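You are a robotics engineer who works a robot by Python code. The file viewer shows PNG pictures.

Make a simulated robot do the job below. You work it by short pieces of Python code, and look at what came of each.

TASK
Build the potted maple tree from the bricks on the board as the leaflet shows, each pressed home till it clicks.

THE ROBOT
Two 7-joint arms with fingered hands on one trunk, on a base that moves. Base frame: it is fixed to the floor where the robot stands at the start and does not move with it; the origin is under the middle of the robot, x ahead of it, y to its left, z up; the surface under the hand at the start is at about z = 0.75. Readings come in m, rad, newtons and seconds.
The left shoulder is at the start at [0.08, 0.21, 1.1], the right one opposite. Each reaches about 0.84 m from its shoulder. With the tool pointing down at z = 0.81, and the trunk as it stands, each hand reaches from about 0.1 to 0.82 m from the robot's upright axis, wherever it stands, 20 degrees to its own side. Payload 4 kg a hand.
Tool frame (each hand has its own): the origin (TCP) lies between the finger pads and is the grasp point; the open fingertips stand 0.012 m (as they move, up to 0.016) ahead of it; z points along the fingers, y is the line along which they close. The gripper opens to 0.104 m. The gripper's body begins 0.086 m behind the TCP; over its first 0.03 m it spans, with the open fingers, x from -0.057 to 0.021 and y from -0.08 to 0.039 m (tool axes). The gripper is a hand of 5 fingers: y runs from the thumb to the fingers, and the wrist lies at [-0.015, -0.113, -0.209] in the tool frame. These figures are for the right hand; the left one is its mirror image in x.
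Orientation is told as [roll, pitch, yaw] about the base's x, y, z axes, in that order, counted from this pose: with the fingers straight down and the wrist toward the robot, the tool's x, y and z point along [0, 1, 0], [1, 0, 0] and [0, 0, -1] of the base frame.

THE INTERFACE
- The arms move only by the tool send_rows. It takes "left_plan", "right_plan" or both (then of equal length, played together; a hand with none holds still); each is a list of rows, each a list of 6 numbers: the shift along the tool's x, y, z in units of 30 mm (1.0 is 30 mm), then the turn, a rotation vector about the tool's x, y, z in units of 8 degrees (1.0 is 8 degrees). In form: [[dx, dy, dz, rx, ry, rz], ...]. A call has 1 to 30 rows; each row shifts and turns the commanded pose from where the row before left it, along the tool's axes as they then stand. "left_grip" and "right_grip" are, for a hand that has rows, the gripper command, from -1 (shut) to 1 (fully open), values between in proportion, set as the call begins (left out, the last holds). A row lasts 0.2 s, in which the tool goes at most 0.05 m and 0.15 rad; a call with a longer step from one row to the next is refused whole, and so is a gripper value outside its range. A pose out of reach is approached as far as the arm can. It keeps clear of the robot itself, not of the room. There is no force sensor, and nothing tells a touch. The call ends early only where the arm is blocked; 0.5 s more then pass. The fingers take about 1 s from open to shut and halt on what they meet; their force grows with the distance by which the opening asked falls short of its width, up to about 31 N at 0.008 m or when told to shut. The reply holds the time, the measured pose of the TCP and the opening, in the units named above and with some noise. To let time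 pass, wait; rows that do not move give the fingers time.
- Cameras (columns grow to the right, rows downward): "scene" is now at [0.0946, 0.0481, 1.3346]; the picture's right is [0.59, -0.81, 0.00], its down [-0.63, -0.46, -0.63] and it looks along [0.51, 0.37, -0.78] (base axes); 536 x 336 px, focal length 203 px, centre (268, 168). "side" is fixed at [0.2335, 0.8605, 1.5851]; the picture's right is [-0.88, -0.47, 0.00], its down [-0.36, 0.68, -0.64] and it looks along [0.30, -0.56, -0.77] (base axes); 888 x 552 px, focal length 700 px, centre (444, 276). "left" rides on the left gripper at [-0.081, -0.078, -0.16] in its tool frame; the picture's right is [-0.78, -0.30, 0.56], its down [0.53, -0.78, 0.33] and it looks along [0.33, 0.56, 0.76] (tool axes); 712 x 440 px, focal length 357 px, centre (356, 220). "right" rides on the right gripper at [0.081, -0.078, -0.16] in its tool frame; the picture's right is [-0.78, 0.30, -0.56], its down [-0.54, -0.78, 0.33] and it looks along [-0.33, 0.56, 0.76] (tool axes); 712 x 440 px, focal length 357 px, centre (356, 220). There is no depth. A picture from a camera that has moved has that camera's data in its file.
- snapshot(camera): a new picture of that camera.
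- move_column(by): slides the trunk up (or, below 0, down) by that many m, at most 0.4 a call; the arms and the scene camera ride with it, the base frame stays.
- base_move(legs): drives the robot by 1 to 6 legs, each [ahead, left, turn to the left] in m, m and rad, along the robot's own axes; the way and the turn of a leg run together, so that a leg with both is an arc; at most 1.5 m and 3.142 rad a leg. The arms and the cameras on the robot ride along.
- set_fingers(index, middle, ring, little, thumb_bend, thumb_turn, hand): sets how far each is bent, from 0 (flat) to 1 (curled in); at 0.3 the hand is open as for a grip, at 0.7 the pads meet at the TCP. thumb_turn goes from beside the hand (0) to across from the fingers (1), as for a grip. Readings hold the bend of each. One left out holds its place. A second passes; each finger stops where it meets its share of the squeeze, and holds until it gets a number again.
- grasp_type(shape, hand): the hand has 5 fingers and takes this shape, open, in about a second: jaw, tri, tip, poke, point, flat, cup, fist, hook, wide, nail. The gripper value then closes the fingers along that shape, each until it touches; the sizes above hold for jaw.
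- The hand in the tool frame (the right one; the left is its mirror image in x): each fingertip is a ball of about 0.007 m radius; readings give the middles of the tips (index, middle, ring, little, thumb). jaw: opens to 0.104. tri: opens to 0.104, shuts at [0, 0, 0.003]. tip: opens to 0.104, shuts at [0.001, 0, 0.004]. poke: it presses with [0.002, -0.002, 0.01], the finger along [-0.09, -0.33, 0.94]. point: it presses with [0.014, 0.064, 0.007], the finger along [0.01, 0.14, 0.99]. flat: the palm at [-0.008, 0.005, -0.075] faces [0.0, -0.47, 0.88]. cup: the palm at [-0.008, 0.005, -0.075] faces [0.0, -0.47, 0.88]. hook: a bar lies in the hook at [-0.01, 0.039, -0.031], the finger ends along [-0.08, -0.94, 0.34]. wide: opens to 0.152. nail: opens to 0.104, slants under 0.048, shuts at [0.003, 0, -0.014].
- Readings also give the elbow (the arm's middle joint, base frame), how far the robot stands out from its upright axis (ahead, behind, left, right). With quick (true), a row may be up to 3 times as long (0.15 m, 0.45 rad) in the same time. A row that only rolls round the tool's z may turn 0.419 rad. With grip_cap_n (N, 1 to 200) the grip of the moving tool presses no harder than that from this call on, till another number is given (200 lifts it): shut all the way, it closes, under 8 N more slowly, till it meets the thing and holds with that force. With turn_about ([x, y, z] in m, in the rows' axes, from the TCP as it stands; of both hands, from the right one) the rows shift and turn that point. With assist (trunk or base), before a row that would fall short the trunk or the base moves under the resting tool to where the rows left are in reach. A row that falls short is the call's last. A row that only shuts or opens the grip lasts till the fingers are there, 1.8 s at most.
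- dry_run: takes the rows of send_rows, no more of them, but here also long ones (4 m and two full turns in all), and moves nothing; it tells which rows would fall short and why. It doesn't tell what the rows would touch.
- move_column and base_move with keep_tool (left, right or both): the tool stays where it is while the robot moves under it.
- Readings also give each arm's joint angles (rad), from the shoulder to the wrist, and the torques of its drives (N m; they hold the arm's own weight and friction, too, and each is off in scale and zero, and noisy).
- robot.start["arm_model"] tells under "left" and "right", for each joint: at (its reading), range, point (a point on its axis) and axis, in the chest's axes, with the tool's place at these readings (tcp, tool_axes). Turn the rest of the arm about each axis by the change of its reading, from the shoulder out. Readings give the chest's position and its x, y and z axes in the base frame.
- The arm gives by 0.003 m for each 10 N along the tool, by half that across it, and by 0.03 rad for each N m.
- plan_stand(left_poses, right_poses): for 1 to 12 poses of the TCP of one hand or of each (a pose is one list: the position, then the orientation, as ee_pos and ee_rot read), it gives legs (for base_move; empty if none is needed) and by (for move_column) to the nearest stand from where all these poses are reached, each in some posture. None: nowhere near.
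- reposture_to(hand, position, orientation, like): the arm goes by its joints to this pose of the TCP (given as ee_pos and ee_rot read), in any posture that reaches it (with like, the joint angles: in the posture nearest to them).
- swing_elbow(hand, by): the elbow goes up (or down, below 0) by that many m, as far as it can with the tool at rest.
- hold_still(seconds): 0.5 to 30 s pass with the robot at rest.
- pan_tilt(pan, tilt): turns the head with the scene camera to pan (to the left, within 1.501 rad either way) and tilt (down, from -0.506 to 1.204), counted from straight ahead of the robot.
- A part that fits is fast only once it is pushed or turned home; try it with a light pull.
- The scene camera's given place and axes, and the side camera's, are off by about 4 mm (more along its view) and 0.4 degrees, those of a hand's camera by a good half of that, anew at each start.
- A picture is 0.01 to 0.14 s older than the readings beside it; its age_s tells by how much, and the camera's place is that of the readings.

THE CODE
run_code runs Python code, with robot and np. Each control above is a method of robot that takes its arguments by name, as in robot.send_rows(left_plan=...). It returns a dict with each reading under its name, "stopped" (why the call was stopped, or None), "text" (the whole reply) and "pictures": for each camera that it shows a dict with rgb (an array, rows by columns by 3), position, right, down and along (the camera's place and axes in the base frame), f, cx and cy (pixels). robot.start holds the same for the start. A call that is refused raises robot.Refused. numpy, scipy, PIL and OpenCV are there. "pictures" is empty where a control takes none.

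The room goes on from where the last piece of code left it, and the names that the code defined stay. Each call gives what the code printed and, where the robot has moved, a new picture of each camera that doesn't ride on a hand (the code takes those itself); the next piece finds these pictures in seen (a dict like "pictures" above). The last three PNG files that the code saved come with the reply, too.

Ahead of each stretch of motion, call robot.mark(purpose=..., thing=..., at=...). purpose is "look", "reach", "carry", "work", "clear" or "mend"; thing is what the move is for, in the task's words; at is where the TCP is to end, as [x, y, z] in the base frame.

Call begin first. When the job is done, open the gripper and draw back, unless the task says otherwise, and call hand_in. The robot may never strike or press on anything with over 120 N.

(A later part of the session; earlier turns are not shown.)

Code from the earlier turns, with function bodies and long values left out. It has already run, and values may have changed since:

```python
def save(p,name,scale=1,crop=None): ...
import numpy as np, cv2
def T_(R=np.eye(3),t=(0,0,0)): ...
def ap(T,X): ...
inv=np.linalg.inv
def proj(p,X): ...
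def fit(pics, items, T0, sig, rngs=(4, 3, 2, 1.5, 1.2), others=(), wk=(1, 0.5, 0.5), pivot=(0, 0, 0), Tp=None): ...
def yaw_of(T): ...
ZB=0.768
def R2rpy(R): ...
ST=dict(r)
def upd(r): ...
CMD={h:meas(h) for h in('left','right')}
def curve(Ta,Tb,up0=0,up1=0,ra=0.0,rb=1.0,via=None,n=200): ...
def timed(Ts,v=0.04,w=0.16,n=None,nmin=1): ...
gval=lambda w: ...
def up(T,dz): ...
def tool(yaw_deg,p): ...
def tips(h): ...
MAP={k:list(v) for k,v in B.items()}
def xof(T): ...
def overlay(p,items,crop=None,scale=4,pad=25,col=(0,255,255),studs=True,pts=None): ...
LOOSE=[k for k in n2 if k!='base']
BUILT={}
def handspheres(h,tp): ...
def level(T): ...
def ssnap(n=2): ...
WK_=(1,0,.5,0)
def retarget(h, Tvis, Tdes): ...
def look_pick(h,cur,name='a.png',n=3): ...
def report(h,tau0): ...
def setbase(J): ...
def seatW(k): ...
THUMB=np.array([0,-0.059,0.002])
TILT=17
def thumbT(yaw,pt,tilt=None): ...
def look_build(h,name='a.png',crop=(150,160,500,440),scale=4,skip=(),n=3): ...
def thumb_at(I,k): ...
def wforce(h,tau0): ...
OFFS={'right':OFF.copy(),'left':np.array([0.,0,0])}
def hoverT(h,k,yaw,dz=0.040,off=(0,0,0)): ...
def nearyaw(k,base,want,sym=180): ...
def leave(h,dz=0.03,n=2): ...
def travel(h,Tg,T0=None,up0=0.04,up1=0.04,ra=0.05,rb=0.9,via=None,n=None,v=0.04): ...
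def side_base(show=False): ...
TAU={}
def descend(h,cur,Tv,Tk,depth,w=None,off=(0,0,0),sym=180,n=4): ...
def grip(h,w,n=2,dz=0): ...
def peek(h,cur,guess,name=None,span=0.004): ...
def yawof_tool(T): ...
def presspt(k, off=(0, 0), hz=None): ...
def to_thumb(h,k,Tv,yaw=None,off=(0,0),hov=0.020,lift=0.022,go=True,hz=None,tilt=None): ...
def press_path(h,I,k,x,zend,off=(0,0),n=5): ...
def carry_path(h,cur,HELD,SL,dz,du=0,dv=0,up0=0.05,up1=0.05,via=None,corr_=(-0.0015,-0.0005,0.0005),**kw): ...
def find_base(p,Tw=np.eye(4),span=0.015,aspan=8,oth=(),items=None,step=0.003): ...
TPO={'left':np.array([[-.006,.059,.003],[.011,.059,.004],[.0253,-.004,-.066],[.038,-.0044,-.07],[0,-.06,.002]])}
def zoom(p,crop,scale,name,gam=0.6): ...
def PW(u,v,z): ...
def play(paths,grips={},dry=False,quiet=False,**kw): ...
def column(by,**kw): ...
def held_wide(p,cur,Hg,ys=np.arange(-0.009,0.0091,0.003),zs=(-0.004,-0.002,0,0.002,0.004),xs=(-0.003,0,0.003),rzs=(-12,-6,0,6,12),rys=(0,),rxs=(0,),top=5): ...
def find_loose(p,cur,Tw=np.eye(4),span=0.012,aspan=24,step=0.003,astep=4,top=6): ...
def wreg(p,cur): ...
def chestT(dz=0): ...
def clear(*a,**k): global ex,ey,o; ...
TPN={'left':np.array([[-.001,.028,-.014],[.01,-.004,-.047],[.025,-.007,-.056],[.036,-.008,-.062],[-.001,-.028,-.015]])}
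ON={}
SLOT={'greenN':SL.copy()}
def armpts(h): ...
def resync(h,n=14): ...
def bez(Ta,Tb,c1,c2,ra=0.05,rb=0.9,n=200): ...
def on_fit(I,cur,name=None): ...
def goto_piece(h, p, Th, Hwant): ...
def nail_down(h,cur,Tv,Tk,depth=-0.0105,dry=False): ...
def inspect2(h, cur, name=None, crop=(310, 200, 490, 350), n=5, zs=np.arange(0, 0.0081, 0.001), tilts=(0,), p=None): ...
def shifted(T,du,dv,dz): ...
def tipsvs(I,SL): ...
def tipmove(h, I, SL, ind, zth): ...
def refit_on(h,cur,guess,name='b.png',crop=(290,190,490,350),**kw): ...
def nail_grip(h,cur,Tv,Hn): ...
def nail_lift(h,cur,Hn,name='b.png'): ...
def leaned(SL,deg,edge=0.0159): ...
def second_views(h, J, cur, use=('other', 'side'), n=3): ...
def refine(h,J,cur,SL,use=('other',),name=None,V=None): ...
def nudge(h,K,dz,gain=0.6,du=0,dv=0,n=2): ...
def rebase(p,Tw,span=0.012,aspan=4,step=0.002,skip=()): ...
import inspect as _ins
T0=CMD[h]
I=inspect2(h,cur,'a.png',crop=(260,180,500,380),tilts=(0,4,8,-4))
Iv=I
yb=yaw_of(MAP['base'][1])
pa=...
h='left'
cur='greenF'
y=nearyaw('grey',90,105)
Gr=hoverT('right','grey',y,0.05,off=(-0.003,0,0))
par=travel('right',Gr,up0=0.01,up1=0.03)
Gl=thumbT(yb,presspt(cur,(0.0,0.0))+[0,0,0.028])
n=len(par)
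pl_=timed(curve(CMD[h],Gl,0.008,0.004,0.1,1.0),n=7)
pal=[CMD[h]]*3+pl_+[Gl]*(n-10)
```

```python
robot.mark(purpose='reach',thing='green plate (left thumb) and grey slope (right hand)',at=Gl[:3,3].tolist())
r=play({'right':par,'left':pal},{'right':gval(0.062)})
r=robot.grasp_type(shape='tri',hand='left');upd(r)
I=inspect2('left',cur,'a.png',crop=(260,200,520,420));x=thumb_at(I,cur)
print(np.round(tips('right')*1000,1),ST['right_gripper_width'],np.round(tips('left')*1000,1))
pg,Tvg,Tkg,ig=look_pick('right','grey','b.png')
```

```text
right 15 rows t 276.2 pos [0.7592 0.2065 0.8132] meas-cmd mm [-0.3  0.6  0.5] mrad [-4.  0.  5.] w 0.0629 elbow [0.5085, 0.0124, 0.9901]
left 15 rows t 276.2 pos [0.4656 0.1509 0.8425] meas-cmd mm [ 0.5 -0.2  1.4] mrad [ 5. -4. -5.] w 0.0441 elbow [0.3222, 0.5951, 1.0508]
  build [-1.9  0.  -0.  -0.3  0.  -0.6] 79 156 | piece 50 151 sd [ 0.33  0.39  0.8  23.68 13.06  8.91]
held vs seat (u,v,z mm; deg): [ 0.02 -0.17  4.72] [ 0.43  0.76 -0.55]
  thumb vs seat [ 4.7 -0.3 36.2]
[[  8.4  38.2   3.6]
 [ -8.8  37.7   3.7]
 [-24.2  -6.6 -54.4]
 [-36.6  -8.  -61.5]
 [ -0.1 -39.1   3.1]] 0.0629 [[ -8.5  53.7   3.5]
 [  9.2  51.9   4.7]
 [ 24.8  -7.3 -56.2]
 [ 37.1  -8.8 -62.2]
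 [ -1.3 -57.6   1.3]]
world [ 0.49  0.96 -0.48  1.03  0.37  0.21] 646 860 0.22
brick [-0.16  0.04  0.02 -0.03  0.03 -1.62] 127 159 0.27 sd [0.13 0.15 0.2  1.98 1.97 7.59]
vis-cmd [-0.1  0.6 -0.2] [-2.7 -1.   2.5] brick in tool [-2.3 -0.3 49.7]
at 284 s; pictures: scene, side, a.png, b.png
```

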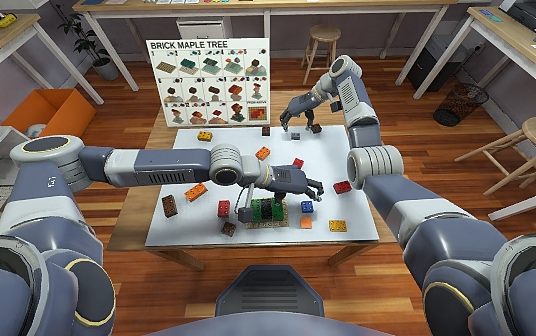

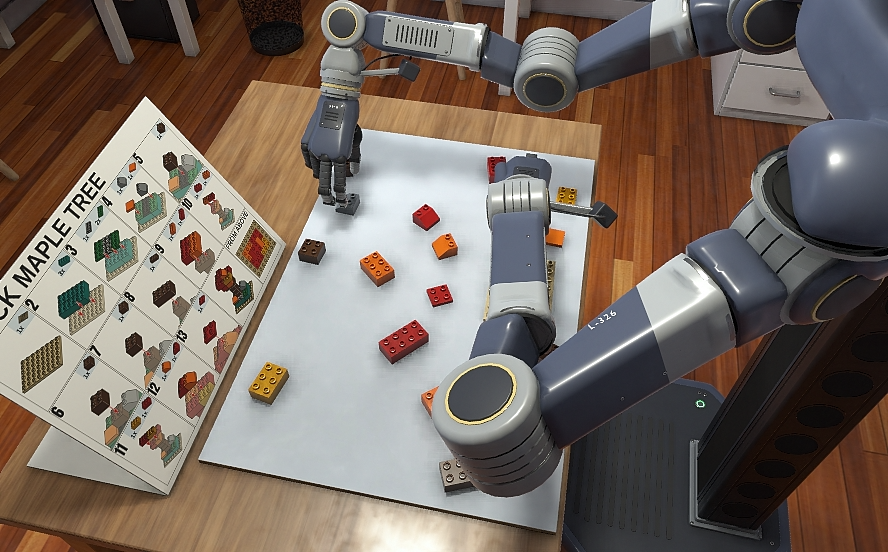

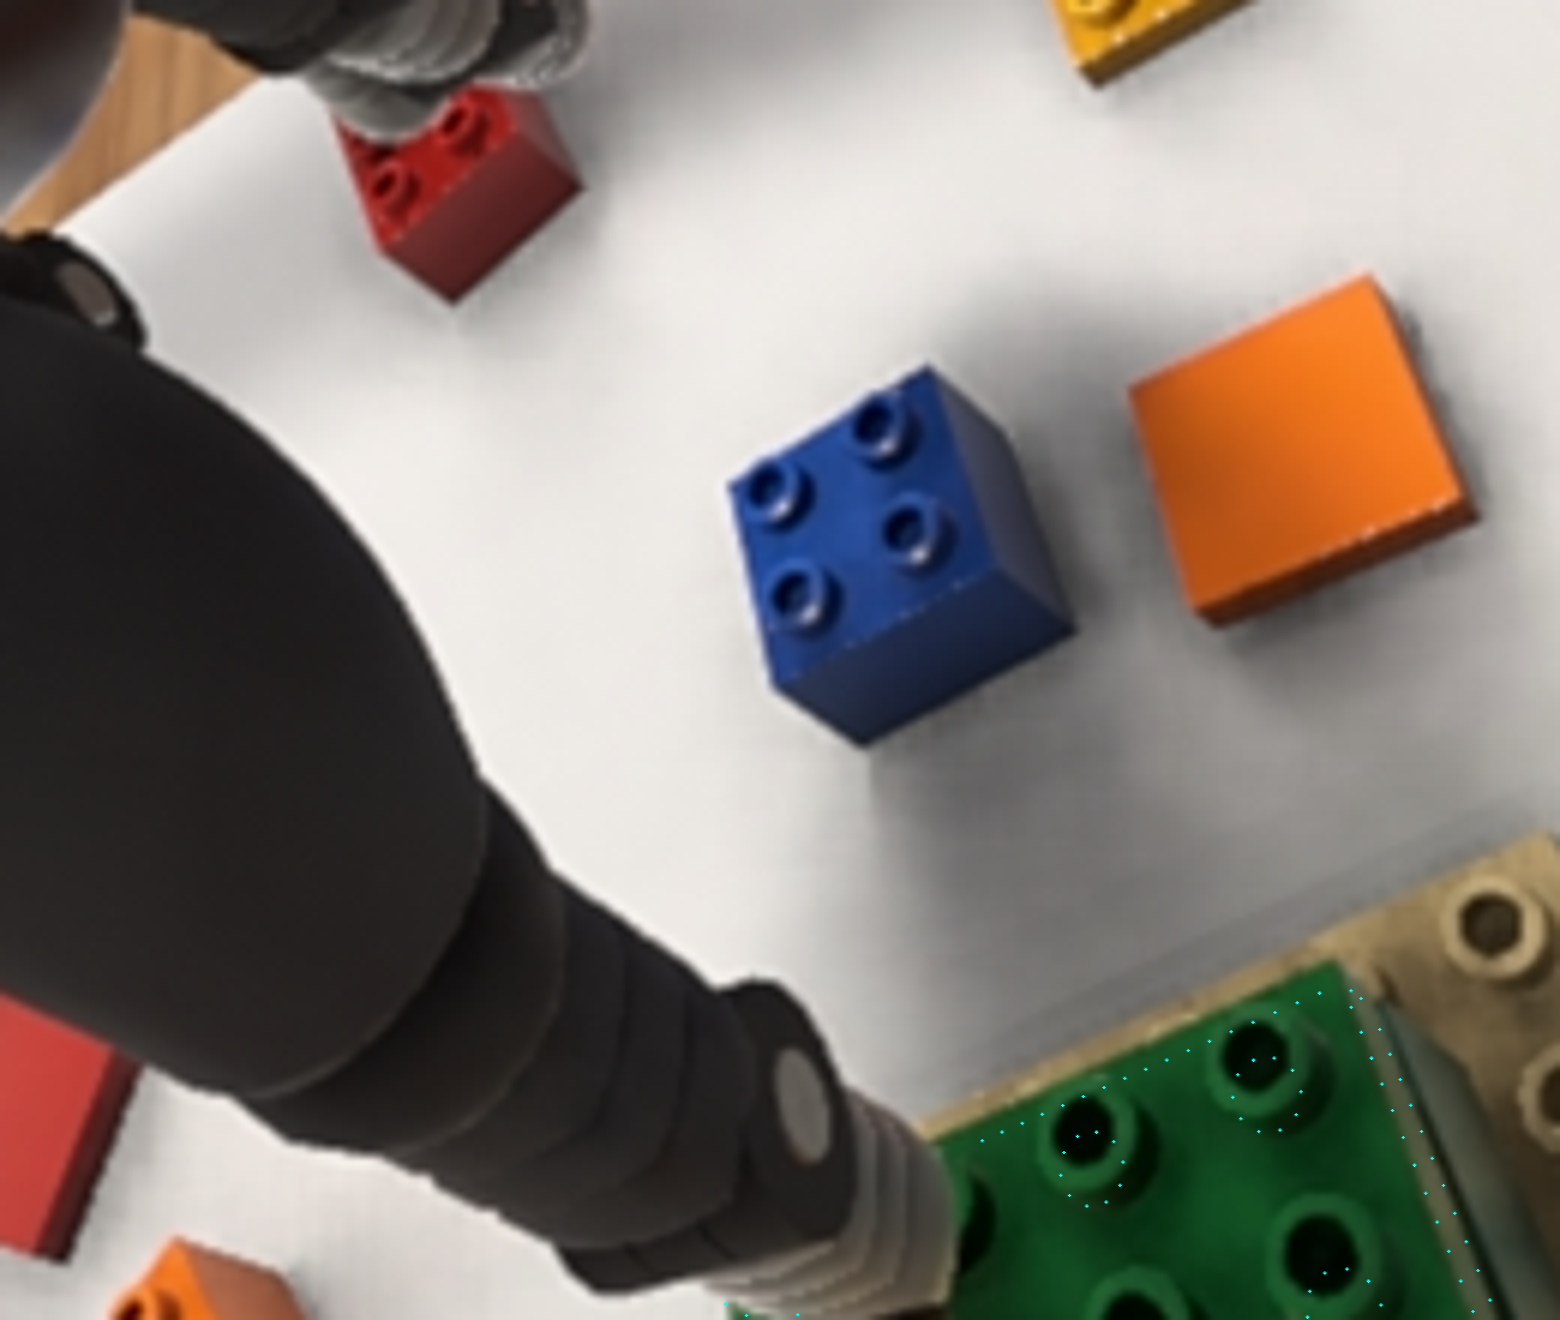

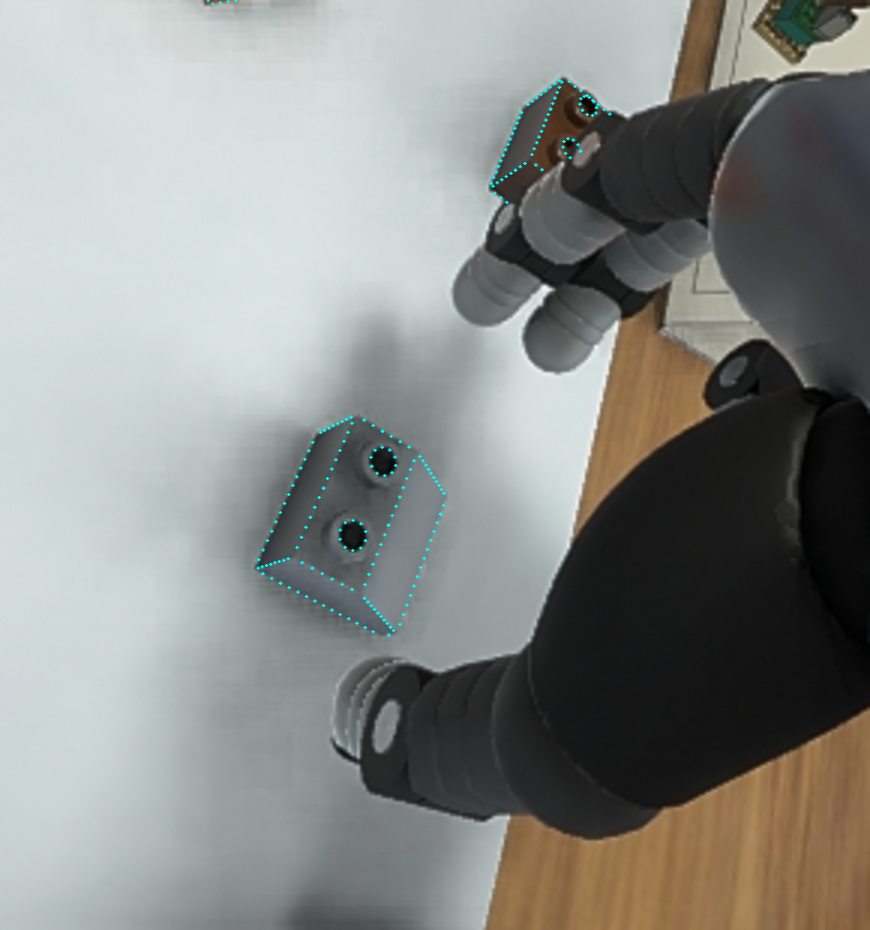

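```python
p=I['p'];items=[(MAP['base'][0],np.eye(4))]+[(MAP[k][0],up(T,0.0045) if k==cur else T) for k,T in BUILT.items()]
print('Tw',np.round(xof(inv(T_(t=p['tool'][:3,3]))@I['Tw']@T_(t=p['tool'][:3,3]))*1000,1))
best=None
for du in (-0.002,0,0.002,0.004):
    Tb2,i2=fit([p],items,I['Tw']@MAP['base'][1]@T_(t=(du,0,0)),(.003,.003,.0006,.003,.003,.03),(3,2,1.5,1.2),wk=WK_);print(du,np.round(xof(inv(I['Tw']@MAP['base'][1])@Tb2)*1000,1),i2['good'],i2['n'])
    if best is None or i2['good']>best[0]:best=(i2['good'],Tb2)
I['Tb']=best[1];x=thumb_at(I,cur)
save(overlay(p,[(s,I['Tb']@t) for s,t in items],(300,240,600,440),4),'a.png')
```

```text
Tw [-0.3  0.9 -1.  -1.7 -1.9 -0.8]
-0.002 [-2.2  0.1  0.   0.1  0.4 -2.7] 136 334
0 [ 0.1  0.  -0.   0.2 -0.5 -2. ] 199 355
0.002 [ 1.9  0.   0.2  0.  -0.2 -2.8] 168 377
0.004 [ 3.8 -0.  -0.1  0.5  0.1 -0.4] 129 398
  thumb vs seat [ 2.7 -0.2 36.2]
at 284 s; pictures: a.png
```

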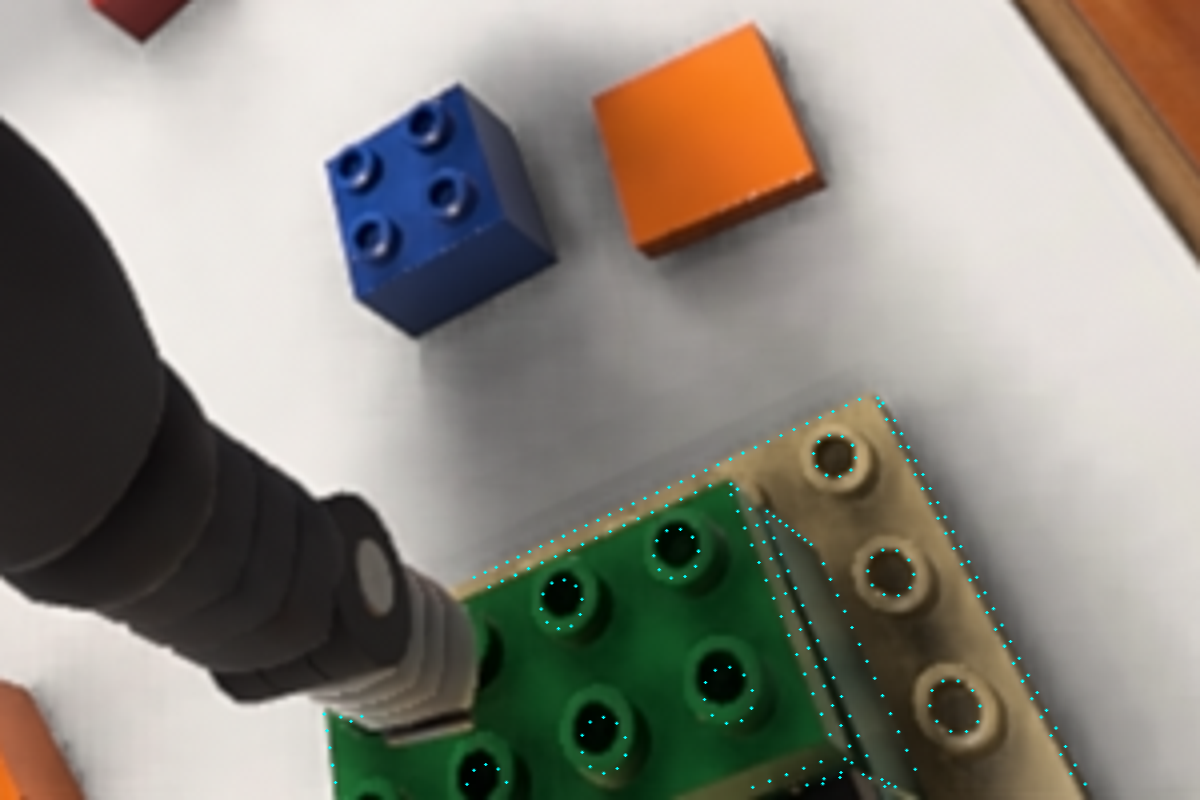

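```python
def descend_path(h,cur,Tv,Tk,depth,off=(0,0,0),n=4):
    MAP[cur][1]=level(Tk);yv=np.degrees(R2rpy(Tv[:3,:3])[2]);y=yaw_of(Tk);y+=90*np.round((yv-y)/90)
    des=tool(y,np.r_[ap(Tk,off)[:2],ZB+depth]);G=retarget(h,Tv,des);OFFS[h]=Tv[:3,3]-CMD[h][:3,3]
    top=up(G,(CMD[h][2,3]-G[2,3])*0.72)
    return [top]+timed(curve(top,G,n=2),n=n-1),inv(des)@MAP[cur][1]
par,HG=descend_path('right','grey',Tvg,Tkg,0.0125,off=(-0.0035,0,0),n=5)
pal=press_path('left',I,cur,x,0.001,off=(0.0008,0.0008))
tauL=ST['left_joint torques']
play({'left':pal,'right':par},dry=True)
robot.mark(purpose='work',thing='green plate',at=pal[-1][:3,3].tolist())
r=play({'left':pal,'right':par},{'left':1.0},grip_cap_n=200);TAU['right']=ST['right_joint torques']
print('F',np.round(wforce('left',tauL),1),np.round(tips('left')[4]*1000,1))
I2=inspect2('left',cur,'a.png',crop=(300,240,600,440),zs=np.arange(0,0.0051,0.001));x2=thumb_at(I2,cur)
```

```text
5 rows every row is in reach
left fingertips at the last pose, as now bent (base frame): [[0.474, 0.1, 0.818], [0.492, 0.101, 0.819], [0.482, 0.183, 0.858], [0.492, 0.189, 0.863], [0.448, 0.206, 0.787]]
right fingertips at the last pose, as now bent (base frame): [[0.741, 0.241, 0.771], [0.759, 0.244, 0.771], [0.784, 0.204, 0.83], [0.795, 0.205, 0.836], [0.766, 0.167, 0.772]]
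left 5 rows t 288.3 pos [0.4668 0.1522 0.8193] meas-cmd mm [ 1.4 -1.1 13.4] mrad [35.  7.  4.] w 0.103 elbow [0.3215, 0.5881, 1.0436]
right 5 rows t 288.3 pos [0.7571 0.2054 0.7752] meas-cmd mm [-1.3  0.2 -0.2] mrad [ 0. -0.  1.] w 0.0629 elbow [0.5095, 0.0117, 0.9845]
F [-5.6 -1.9 27.2] [  2.  -61.8   1.3]
  build [ 0.1  0.   0.1 -0.2  0.1 -1.6] 166 248 | piece 57 165 sd [ 0.32  0.36  0.7  21.7  12.12  8.68]
held vs seat (u,v,z mm; deg): [-0.06  0.13  2.39] [ 0.01 -0.42  0.22]
  thumb vs seat [-3.3  3.2 13.7]
at 288 s; pictures: scene, side, a.png
```

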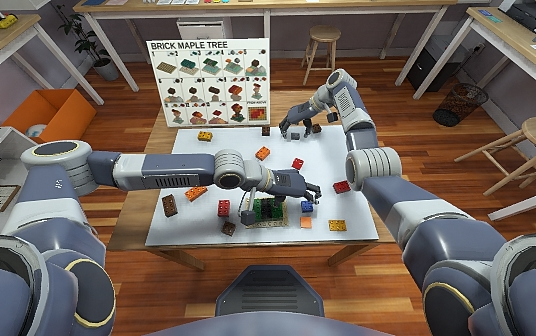

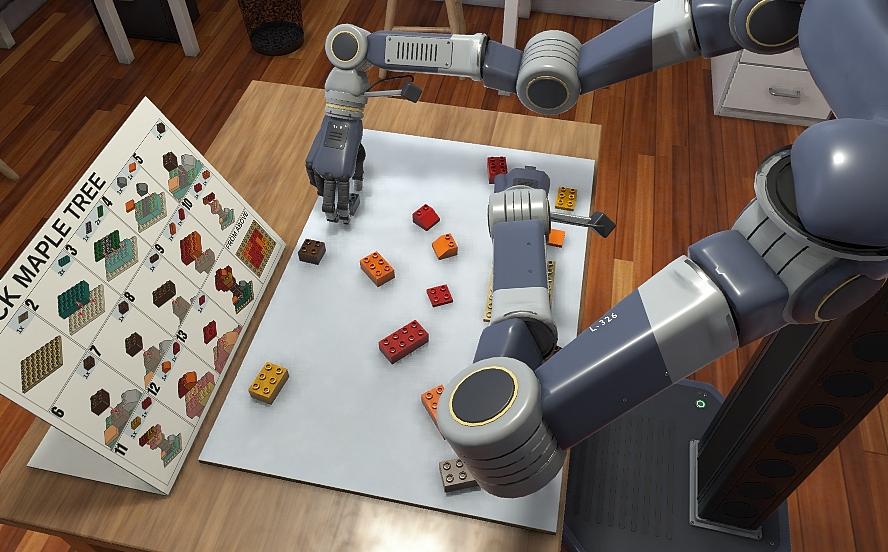

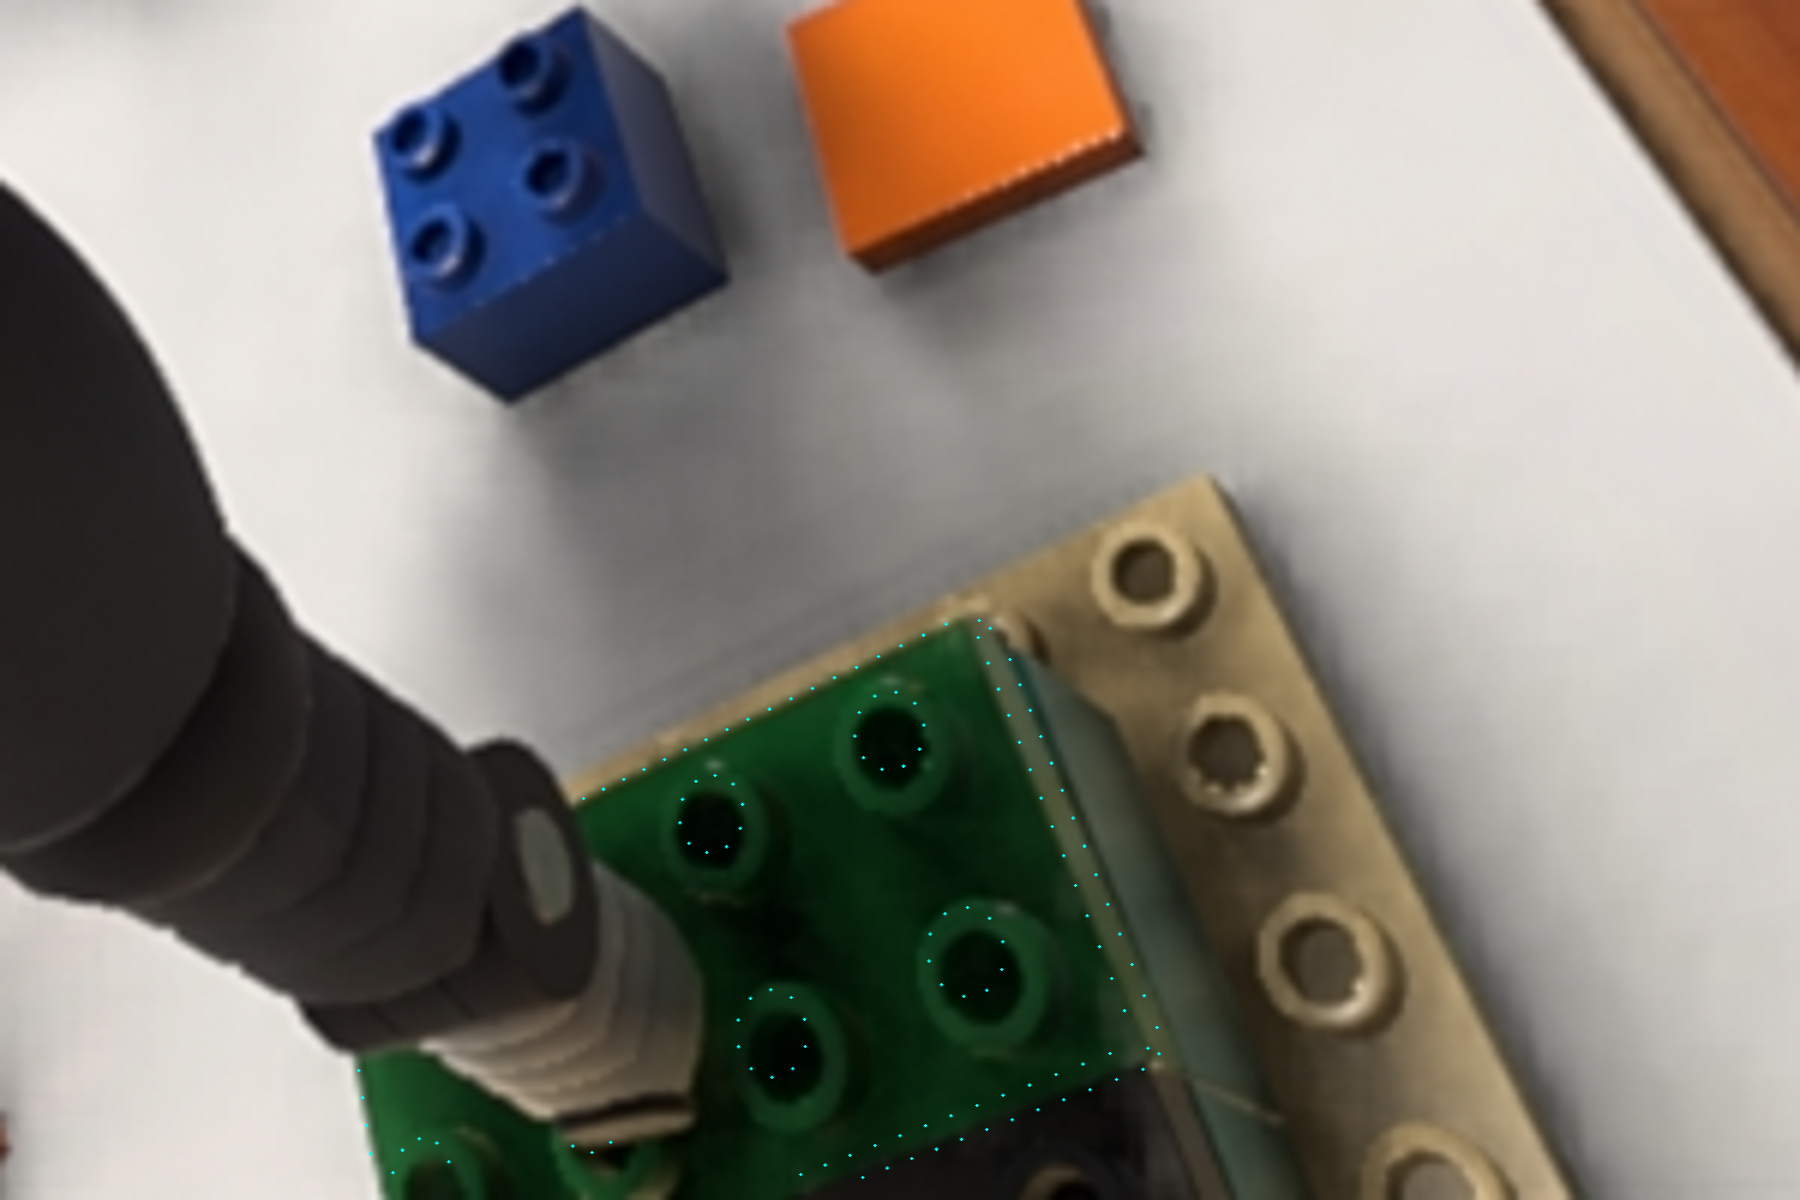

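```python
def seatcheck(I,cur,name='a.png',crop=None,scale=6,zs=(0,0.001,0.002,0.003,0.004)):
    p=I['p'];sh=MAP[cur][0];oth=[(MAP['base'][0],I['Tb'])]+[(MAP[k][0],I['Tb']@T) for k,T in BUILT.items() if k!=cur];res=[]
    for dz in zs:
        Th,i=fit([p],[(sh,np.eye(4))],I['Tb']@up(BUILT[cur],dz),(.0002,.0002,.001,.01,.01,.004),(1.5,1.2,1.2),others=oth,wk=WK_)
        res.append((int(i['good']),round(xof(inv(I['Tb']@BUILT[cur])@Th)[2]*1000,2)))
    print('  seat check (good, z):',res,'of',i['n'])
    if name:
        c=proj(p,(I['Tb']@BUILT[cur])[None,:3,3])[0];x0=int(np.clip(c[0]-100,0,512));y0=int(np.clip(c[1]-90,0,280))
        save(overlay(p,[(sh,I['Tb']@BUILT[cur])]+oth,crop or (x0,y0,x0+200,y0+160),scale),name)
seatcheck(I2,cur)
```

```text
seat check (good, z): [(27, np.float64(-0.6)), (56, np.float64(2.21)), (58, np.float64(2.37)), (57, np.float64(2.52)), (57, np.float64(2.68))] of 165
at 288 s; pictures: a.png
```

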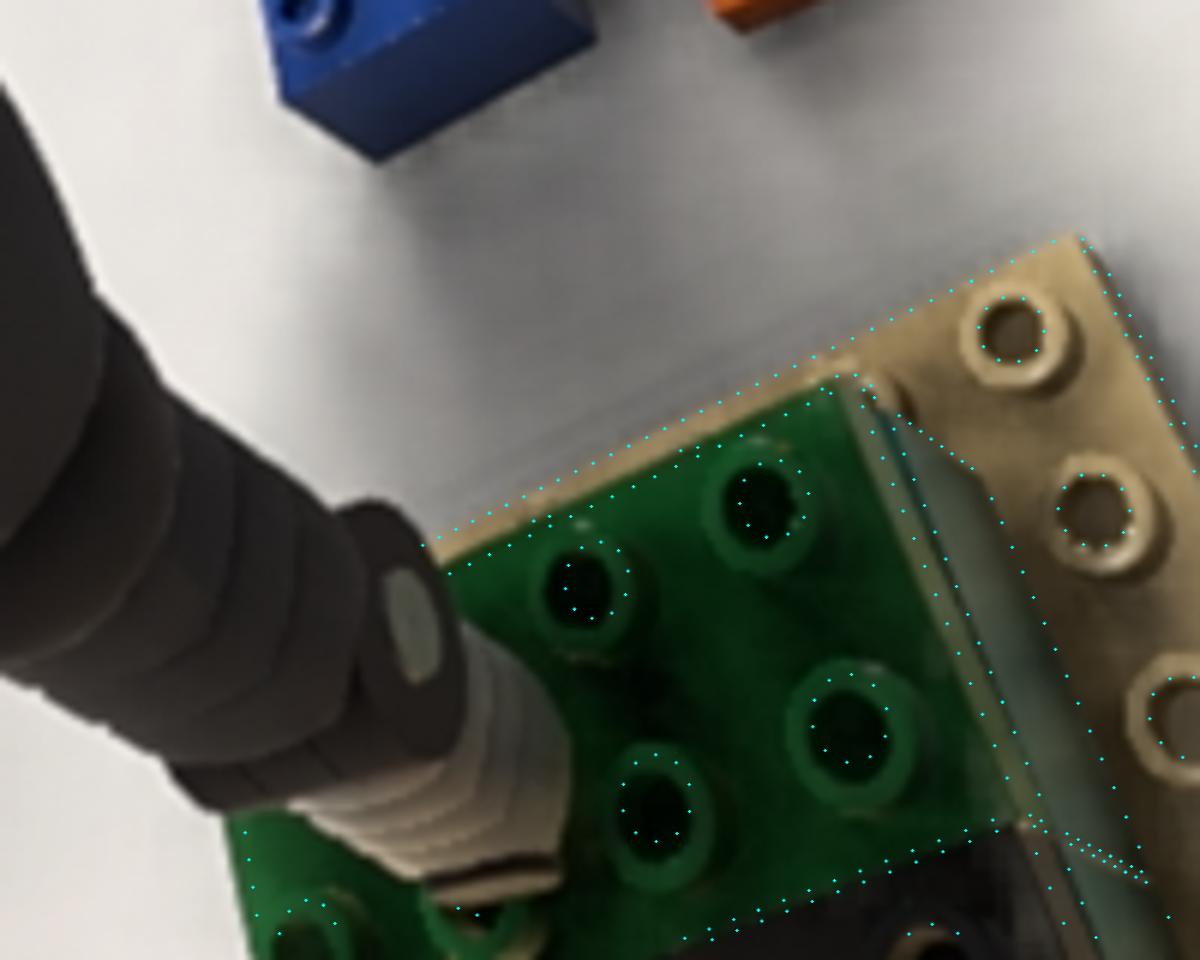

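```python
pal=[up(CMD['left'],d) for d in (0.010,0.020,0.032,0.046)]
robot.mark(purpose='clear',thing='green plate (right hand closes on grey slope)',at=pal[-1][:3,3].tolist())
r=play({'left':pal,'right':[CMD['right']]*4},{'right':gval(0.026)});report('right',TAU['right'])
I3=look_build('left',None);seatcheck(I3,'greenF','a.png',crop=(300,240,560,440),scale=5)
p_,Tv_,Hn_=peek('right','grey',HG,'b.png')
```

```text
left 4 rows t 290.3 pos [0.4653 0.1538 0.8514] meas-cmd mm [-0.1  0.5 -0.5] mrad [ 4.  4. -0.] w 0.0971 elbow [0.3195, 0.5988, 1.0576]
right 4 rows t 290.3 pos [0.76   0.2055 0.7762] meas-cmd mm [1.6 0.3 0.8] mrad [ 2. -1.  1.] w 0.0223 elbow [0.5061, 0.013, 0.9851]
 w 0.0223 tips [[9.2, 19.5, 4.3], [-8.4, 19.6, 4.1], [-0.3, -20.3, 2.8]] F tool [-0.6  1.3 -4.3]
  world [ 0.   0.5 -0.2 -1.4 -2.8 -1.1] 614 build [ 0.   0.6 -0.   0.6 -0.4  3.4] 147 388
  seat check (good, z): [(49, np.float64(-0.3)), (56, np.float64(1.85)), (53, np.float64(2.1)), (44, np.float64(2.41)), (39, np.float64(2.92))] of 164
 in tool [-2.8 -0.7 11.9] over board 0.5 tilt [-0.4  0.1] 102 130 tcp over board 12.4
at 297 s; pictures: scene, side, a.png, b.png
```

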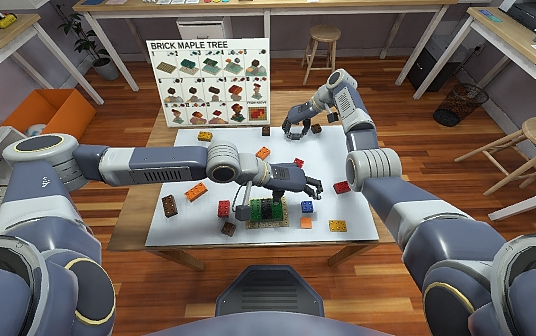

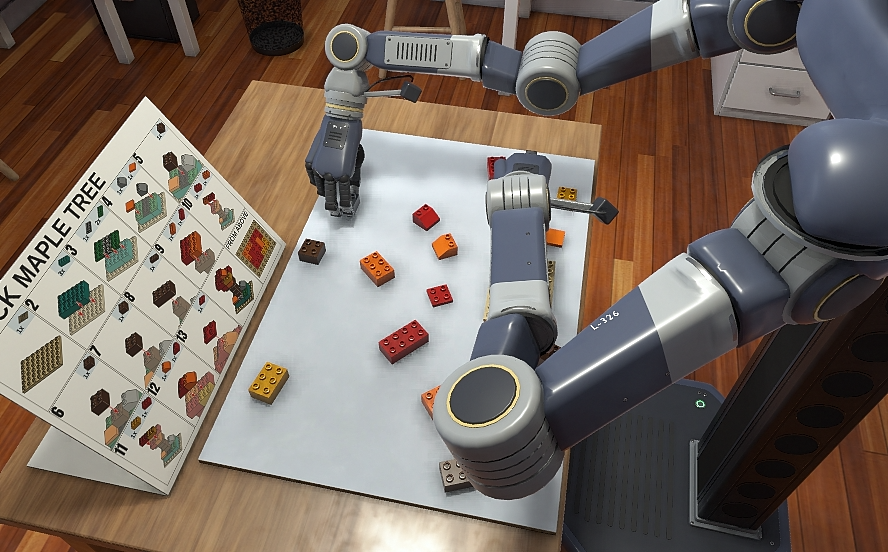

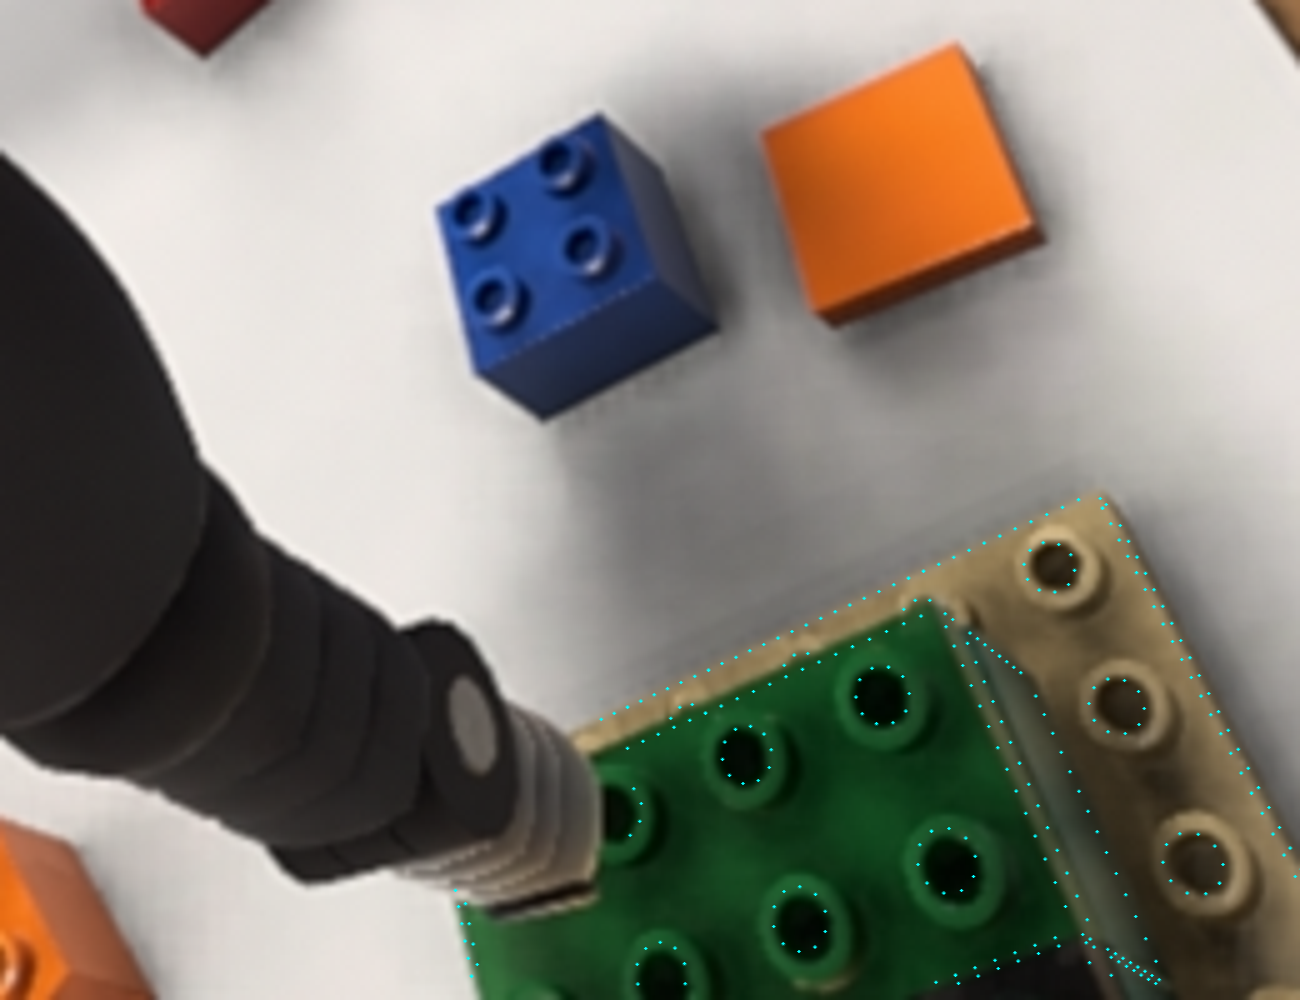

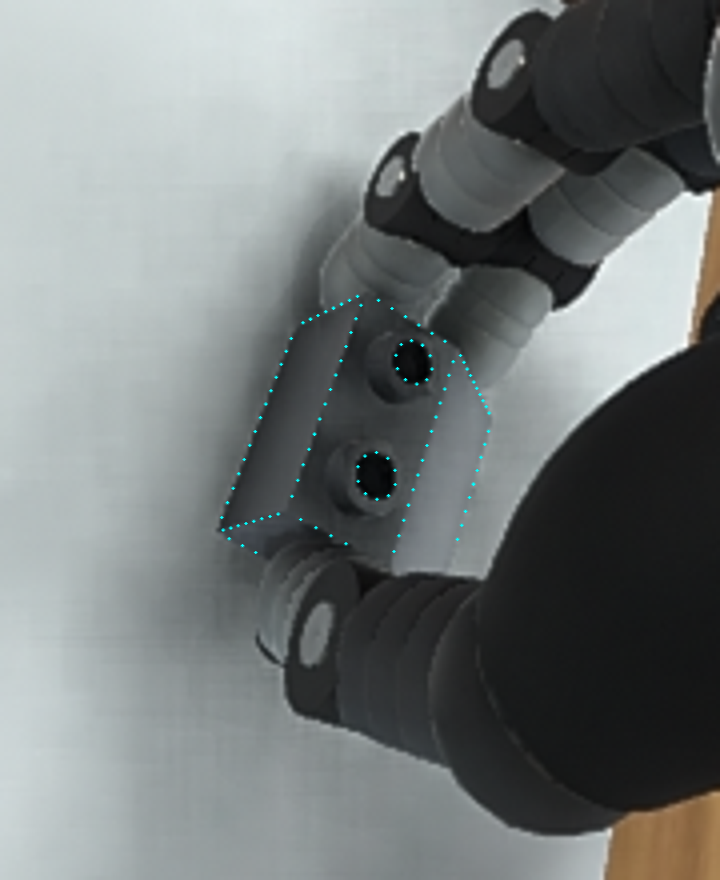

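```python
y=nearyaw('tile',0,-77,90);print(y)
Gl=hoverT('left','tile',y,0.030);pal=timed(curve(CMD['left'],Gl,0.0,0.02,0.0,0.9),v=0.025,w=0.1)
print(len(pal),clear('left',pal,tp=TPN['left'],skip=('tile',)),clear('left',pal[:3],tp=TPO['left']))
n=len(pal);par=[up(CMD['right'],d) for d in np.interp(np.arange(n),[0,1,n-1],[0.001,0.003,0.02])]
play({'left':pal,'right':par},dry=True)
```

```text
-77.64393859726815
8 [(29.5, 'greenF', 7.0), (34.1, 'blue', 7.0), (34.5, 'tealA2', 7.0), (35.0, 'base', 7.0)] [(10.4, 'greenF', 2.0), (16.8, 'tealA2', 2.0), (23.9, 'black', 1.75), (28.2, 'tealC', 2.0)]
8 rows every row is in reach
left fingertips at the last pose, as now bent (base frame): [[0.438, 0.055, 0.789], [0.456, 0.056, 0.789], [0.458, 0.123, 0.848], [0.468, 0.127, 0.855], [0.421, 0.169, 0.791]]
right fingertips at the last pose, as now bent (base frame): [[0.745, 0.224, 0.79], [0.763, 0.228, 0.791], [0.783, 0.203, 0.851], [0.796, 0.205, 0.858], [0.763, 0.184, 0.791]]
at 299 s; pictures: scene, side
```

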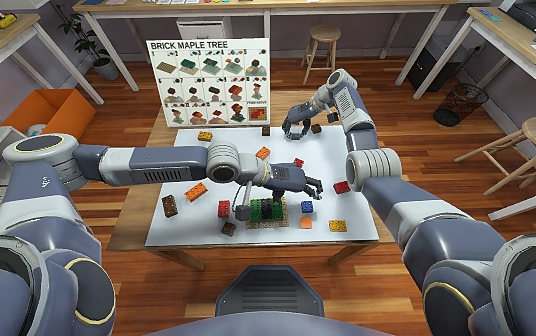

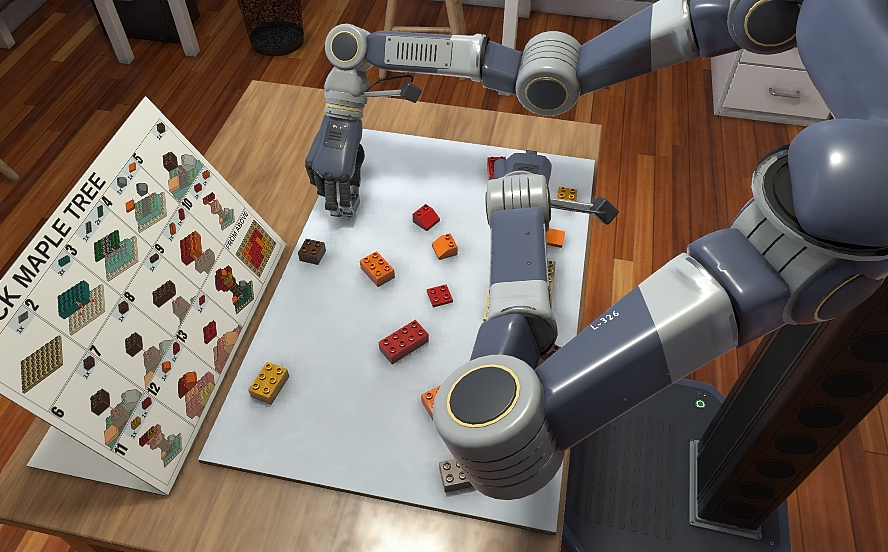

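```python
robot.mark(purpose='reach',thing='orange tile (right hand lifts grey slope)',at=Gl[:3,3].tolist())
r=robot.grasp_type(shape='nail',hand='left');upd(r)
r=play({'left':pal,'right':par},{'left':gval(0.044),'right':gval(0.019)});report('right',TAU['right'])
p_,Tv_,HG=peek('right','grey',Hn_,'b.png')
p,Tv,Tk,i2=look_pick('left','tile','a.png');print(ST['left_gripper_width'],np.round(tips('left')*1000,1))
```

```text
left 8 rows t 303.8 pos [0.4357 0.112  0.7937] meas-cmd mm [1.  0.6 1. ] mrad [2. 4. 3.] w 0.0433 elbow [0.3883, 0.52, 1.0524]
right 8 rows t 303.8 pos [0.7582 0.2045 0.7946] meas-cmd mm [-0.2 -0.7 -0.8] mrad [ 0. -0.  1.] w 0.0213 elbow [0.5075, 0.0123, 0.9831]
 w 0.0213 tips [[7.7, 17.2, 4.3], [-8.8, 18.5, 4.6], [0.3, -17.9, 3.3]] F tool [-0.3 -0.7 -0.9]
 in tool [-3.1 -1.  11.4] over board 20.6 tilt [ 0.2 -1.1] 91 126 tcp over board 32.0
world [ 0.08 -0.42 -0.76 -0.8  -0.28  0.91] 320 445 0.23
brick [-0.04  0.2   0.01 -0.05 -0.08  3.76] 73 81 0.12 sd [ 0.14  0.14  0.2   1.99  1.99 10.12]
vis-cmd [-0.4 -0.6  0.8] [2.6 2.7 4.6] brick in tool [ 0.1 -0.7 30.8]
0.0433 [[ -1.6  29.4 -13.9]
 [  8.5  -2.9 -47. ]
 [ 24.5  -7.3 -55.2]
 [ 36.   -7.6 -61.2]
 [ -1.2 -29.2 -14.8]]
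at 304 s; pictures: scene, side, b.png, a.png
```

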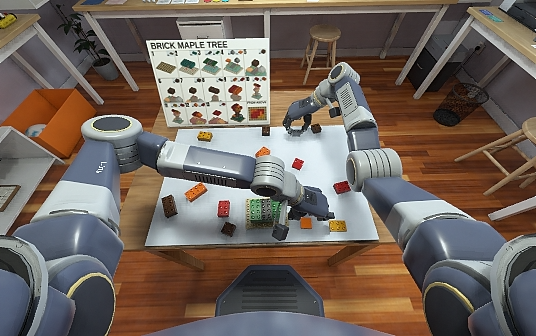

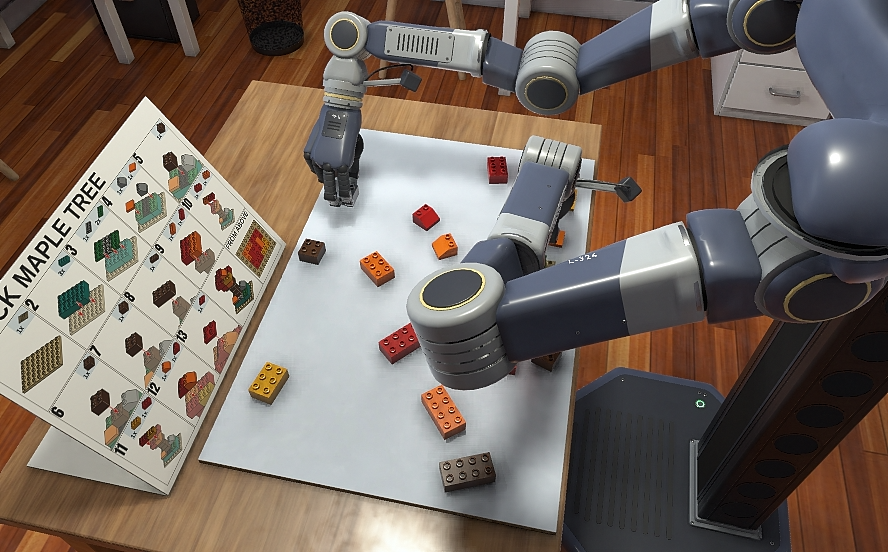

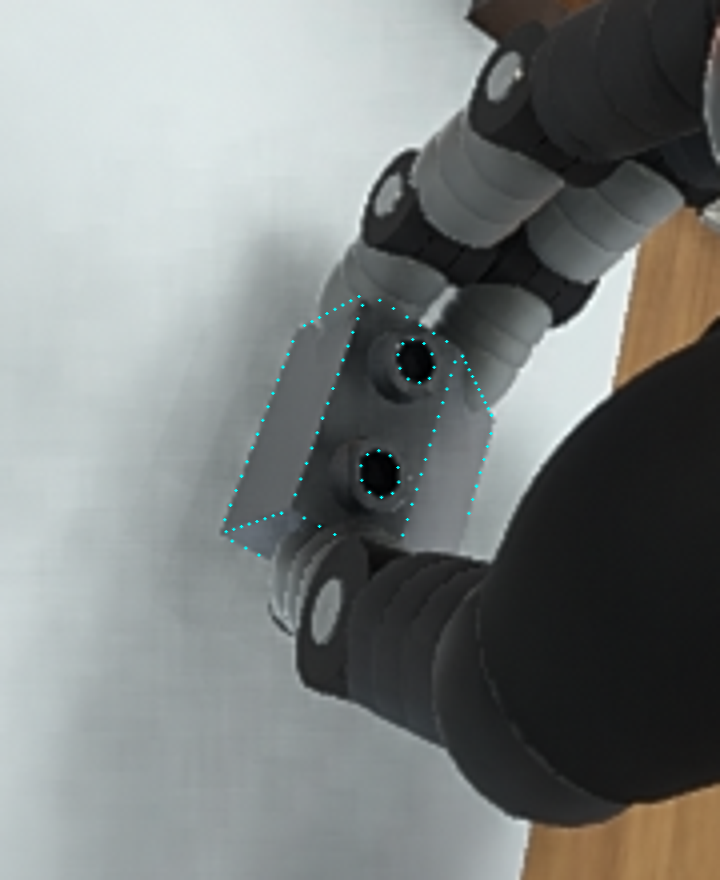

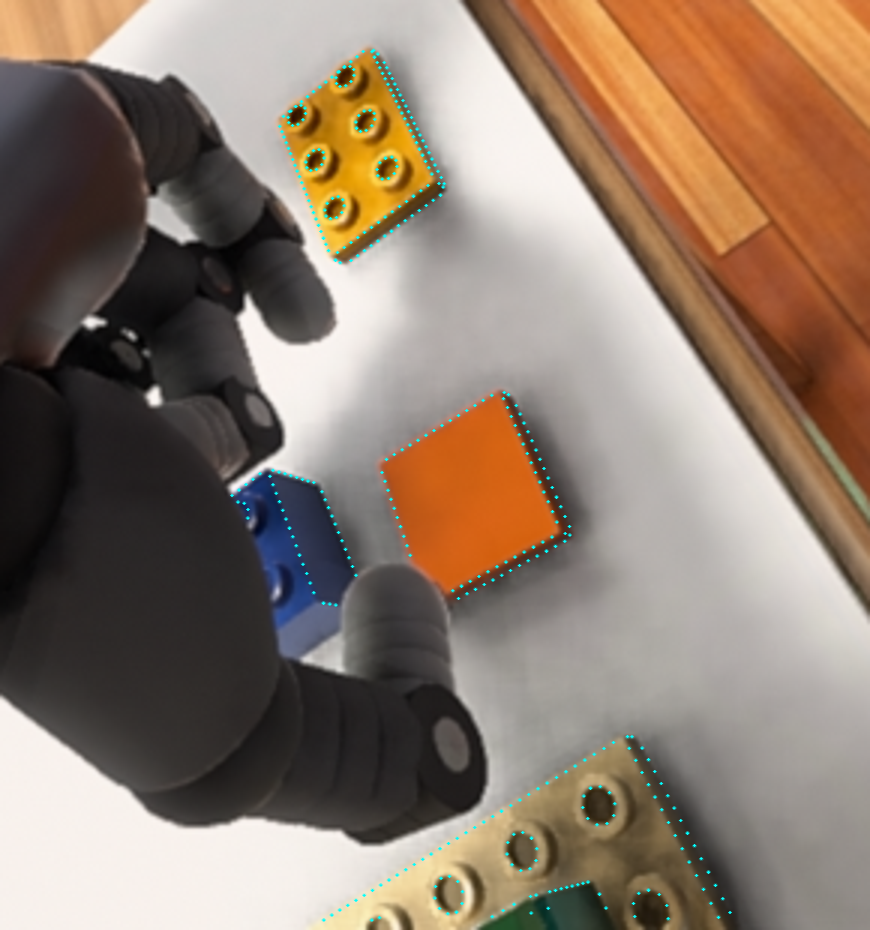

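```python
h='left';cur='tile'
LOOSE=[k for k in LOOSE if k!='grey'] if isinstance(LOOSE,list) else LOOSE-{'grey'}
print(type(LOOSE),LOOSE)
pa,HELD=nail_down(h,cur,Tv,Tk);play({h:pa},dry=True)
```

```text
<class 'list'> ['oslope', 'rslope', 'tile', 'brownR', 'brownF', 'brownN', 'brown24', 'red24', 'or24', 'or23', 'red23R', 'red23N', 'yelR', 'yelF', 'redpl', 'blue']
[(-5.7, 'blue', 4.0), (6.9, 'base', 4.0), (15.8, 'greenF', 2.25), (15.8, 'tealA2', 3.25)]
5 rows every row is in reach
left fingertips at the last pose, as now bent (base frame): [[0.442, 0.083, 0.765], [0.444, 0.117, 0.798], [0.459, 0.123, 0.806], [0.47, 0.127, 0.813], [0.429, 0.14, 0.766]]
at 304 s; pictures: scene, side
```

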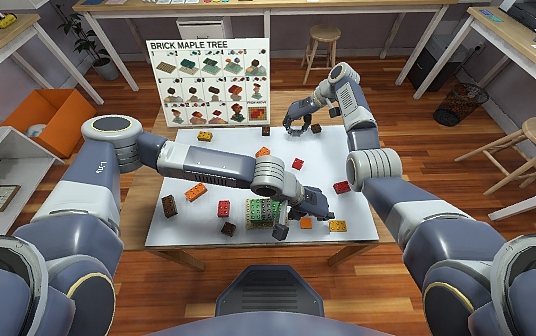

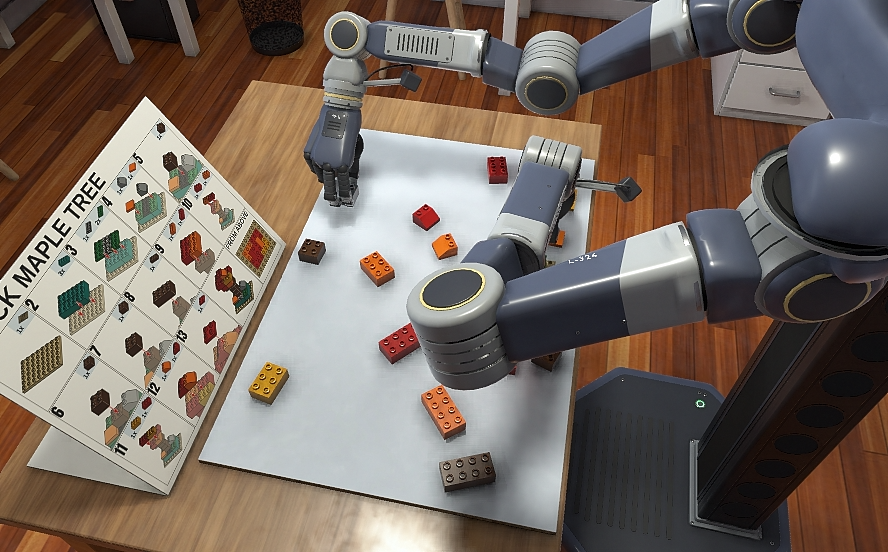

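```python
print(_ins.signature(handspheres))
try:
    S_=handspheres(h,TPN[h]);
except Exception as e:
    print(e);S_=handspheres(TPN[h],h)
S0=S_ if not isinstance(S_,tuple) else np.c_[S_[0],S_[1]]
S0=np.array(S0);print(S0.shape)
Tb_=inv(pa[-1])@MAP['blue'][1];print('blue in tool',np.round(Tb_[:3,3]*1000,1))
W=ap(inv(Tb_),S0[:,:3]);d=np.linalg.norm(np.maximum(np.abs(W-[0,0,0.0118])-[0.016,0.016,0.0118],0),axis=1)-S0[:,3]
for i in np.argsort(d)[:6]:print(np.round(S0[i]*1000,1),round(d[i]*1000,1))
zoom(p,(230,170,370,330),7,'a.png',0.6)
s=ssnap(1);zoom(s,(440,120,660,300),5,'b.png',0.8)
```

```text
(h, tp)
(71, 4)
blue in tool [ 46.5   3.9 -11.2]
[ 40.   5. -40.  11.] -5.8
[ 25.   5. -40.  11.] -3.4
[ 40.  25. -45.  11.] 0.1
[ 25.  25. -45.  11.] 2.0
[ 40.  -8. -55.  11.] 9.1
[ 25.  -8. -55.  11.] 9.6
at 304 s; pictures: a.png, b.png
```

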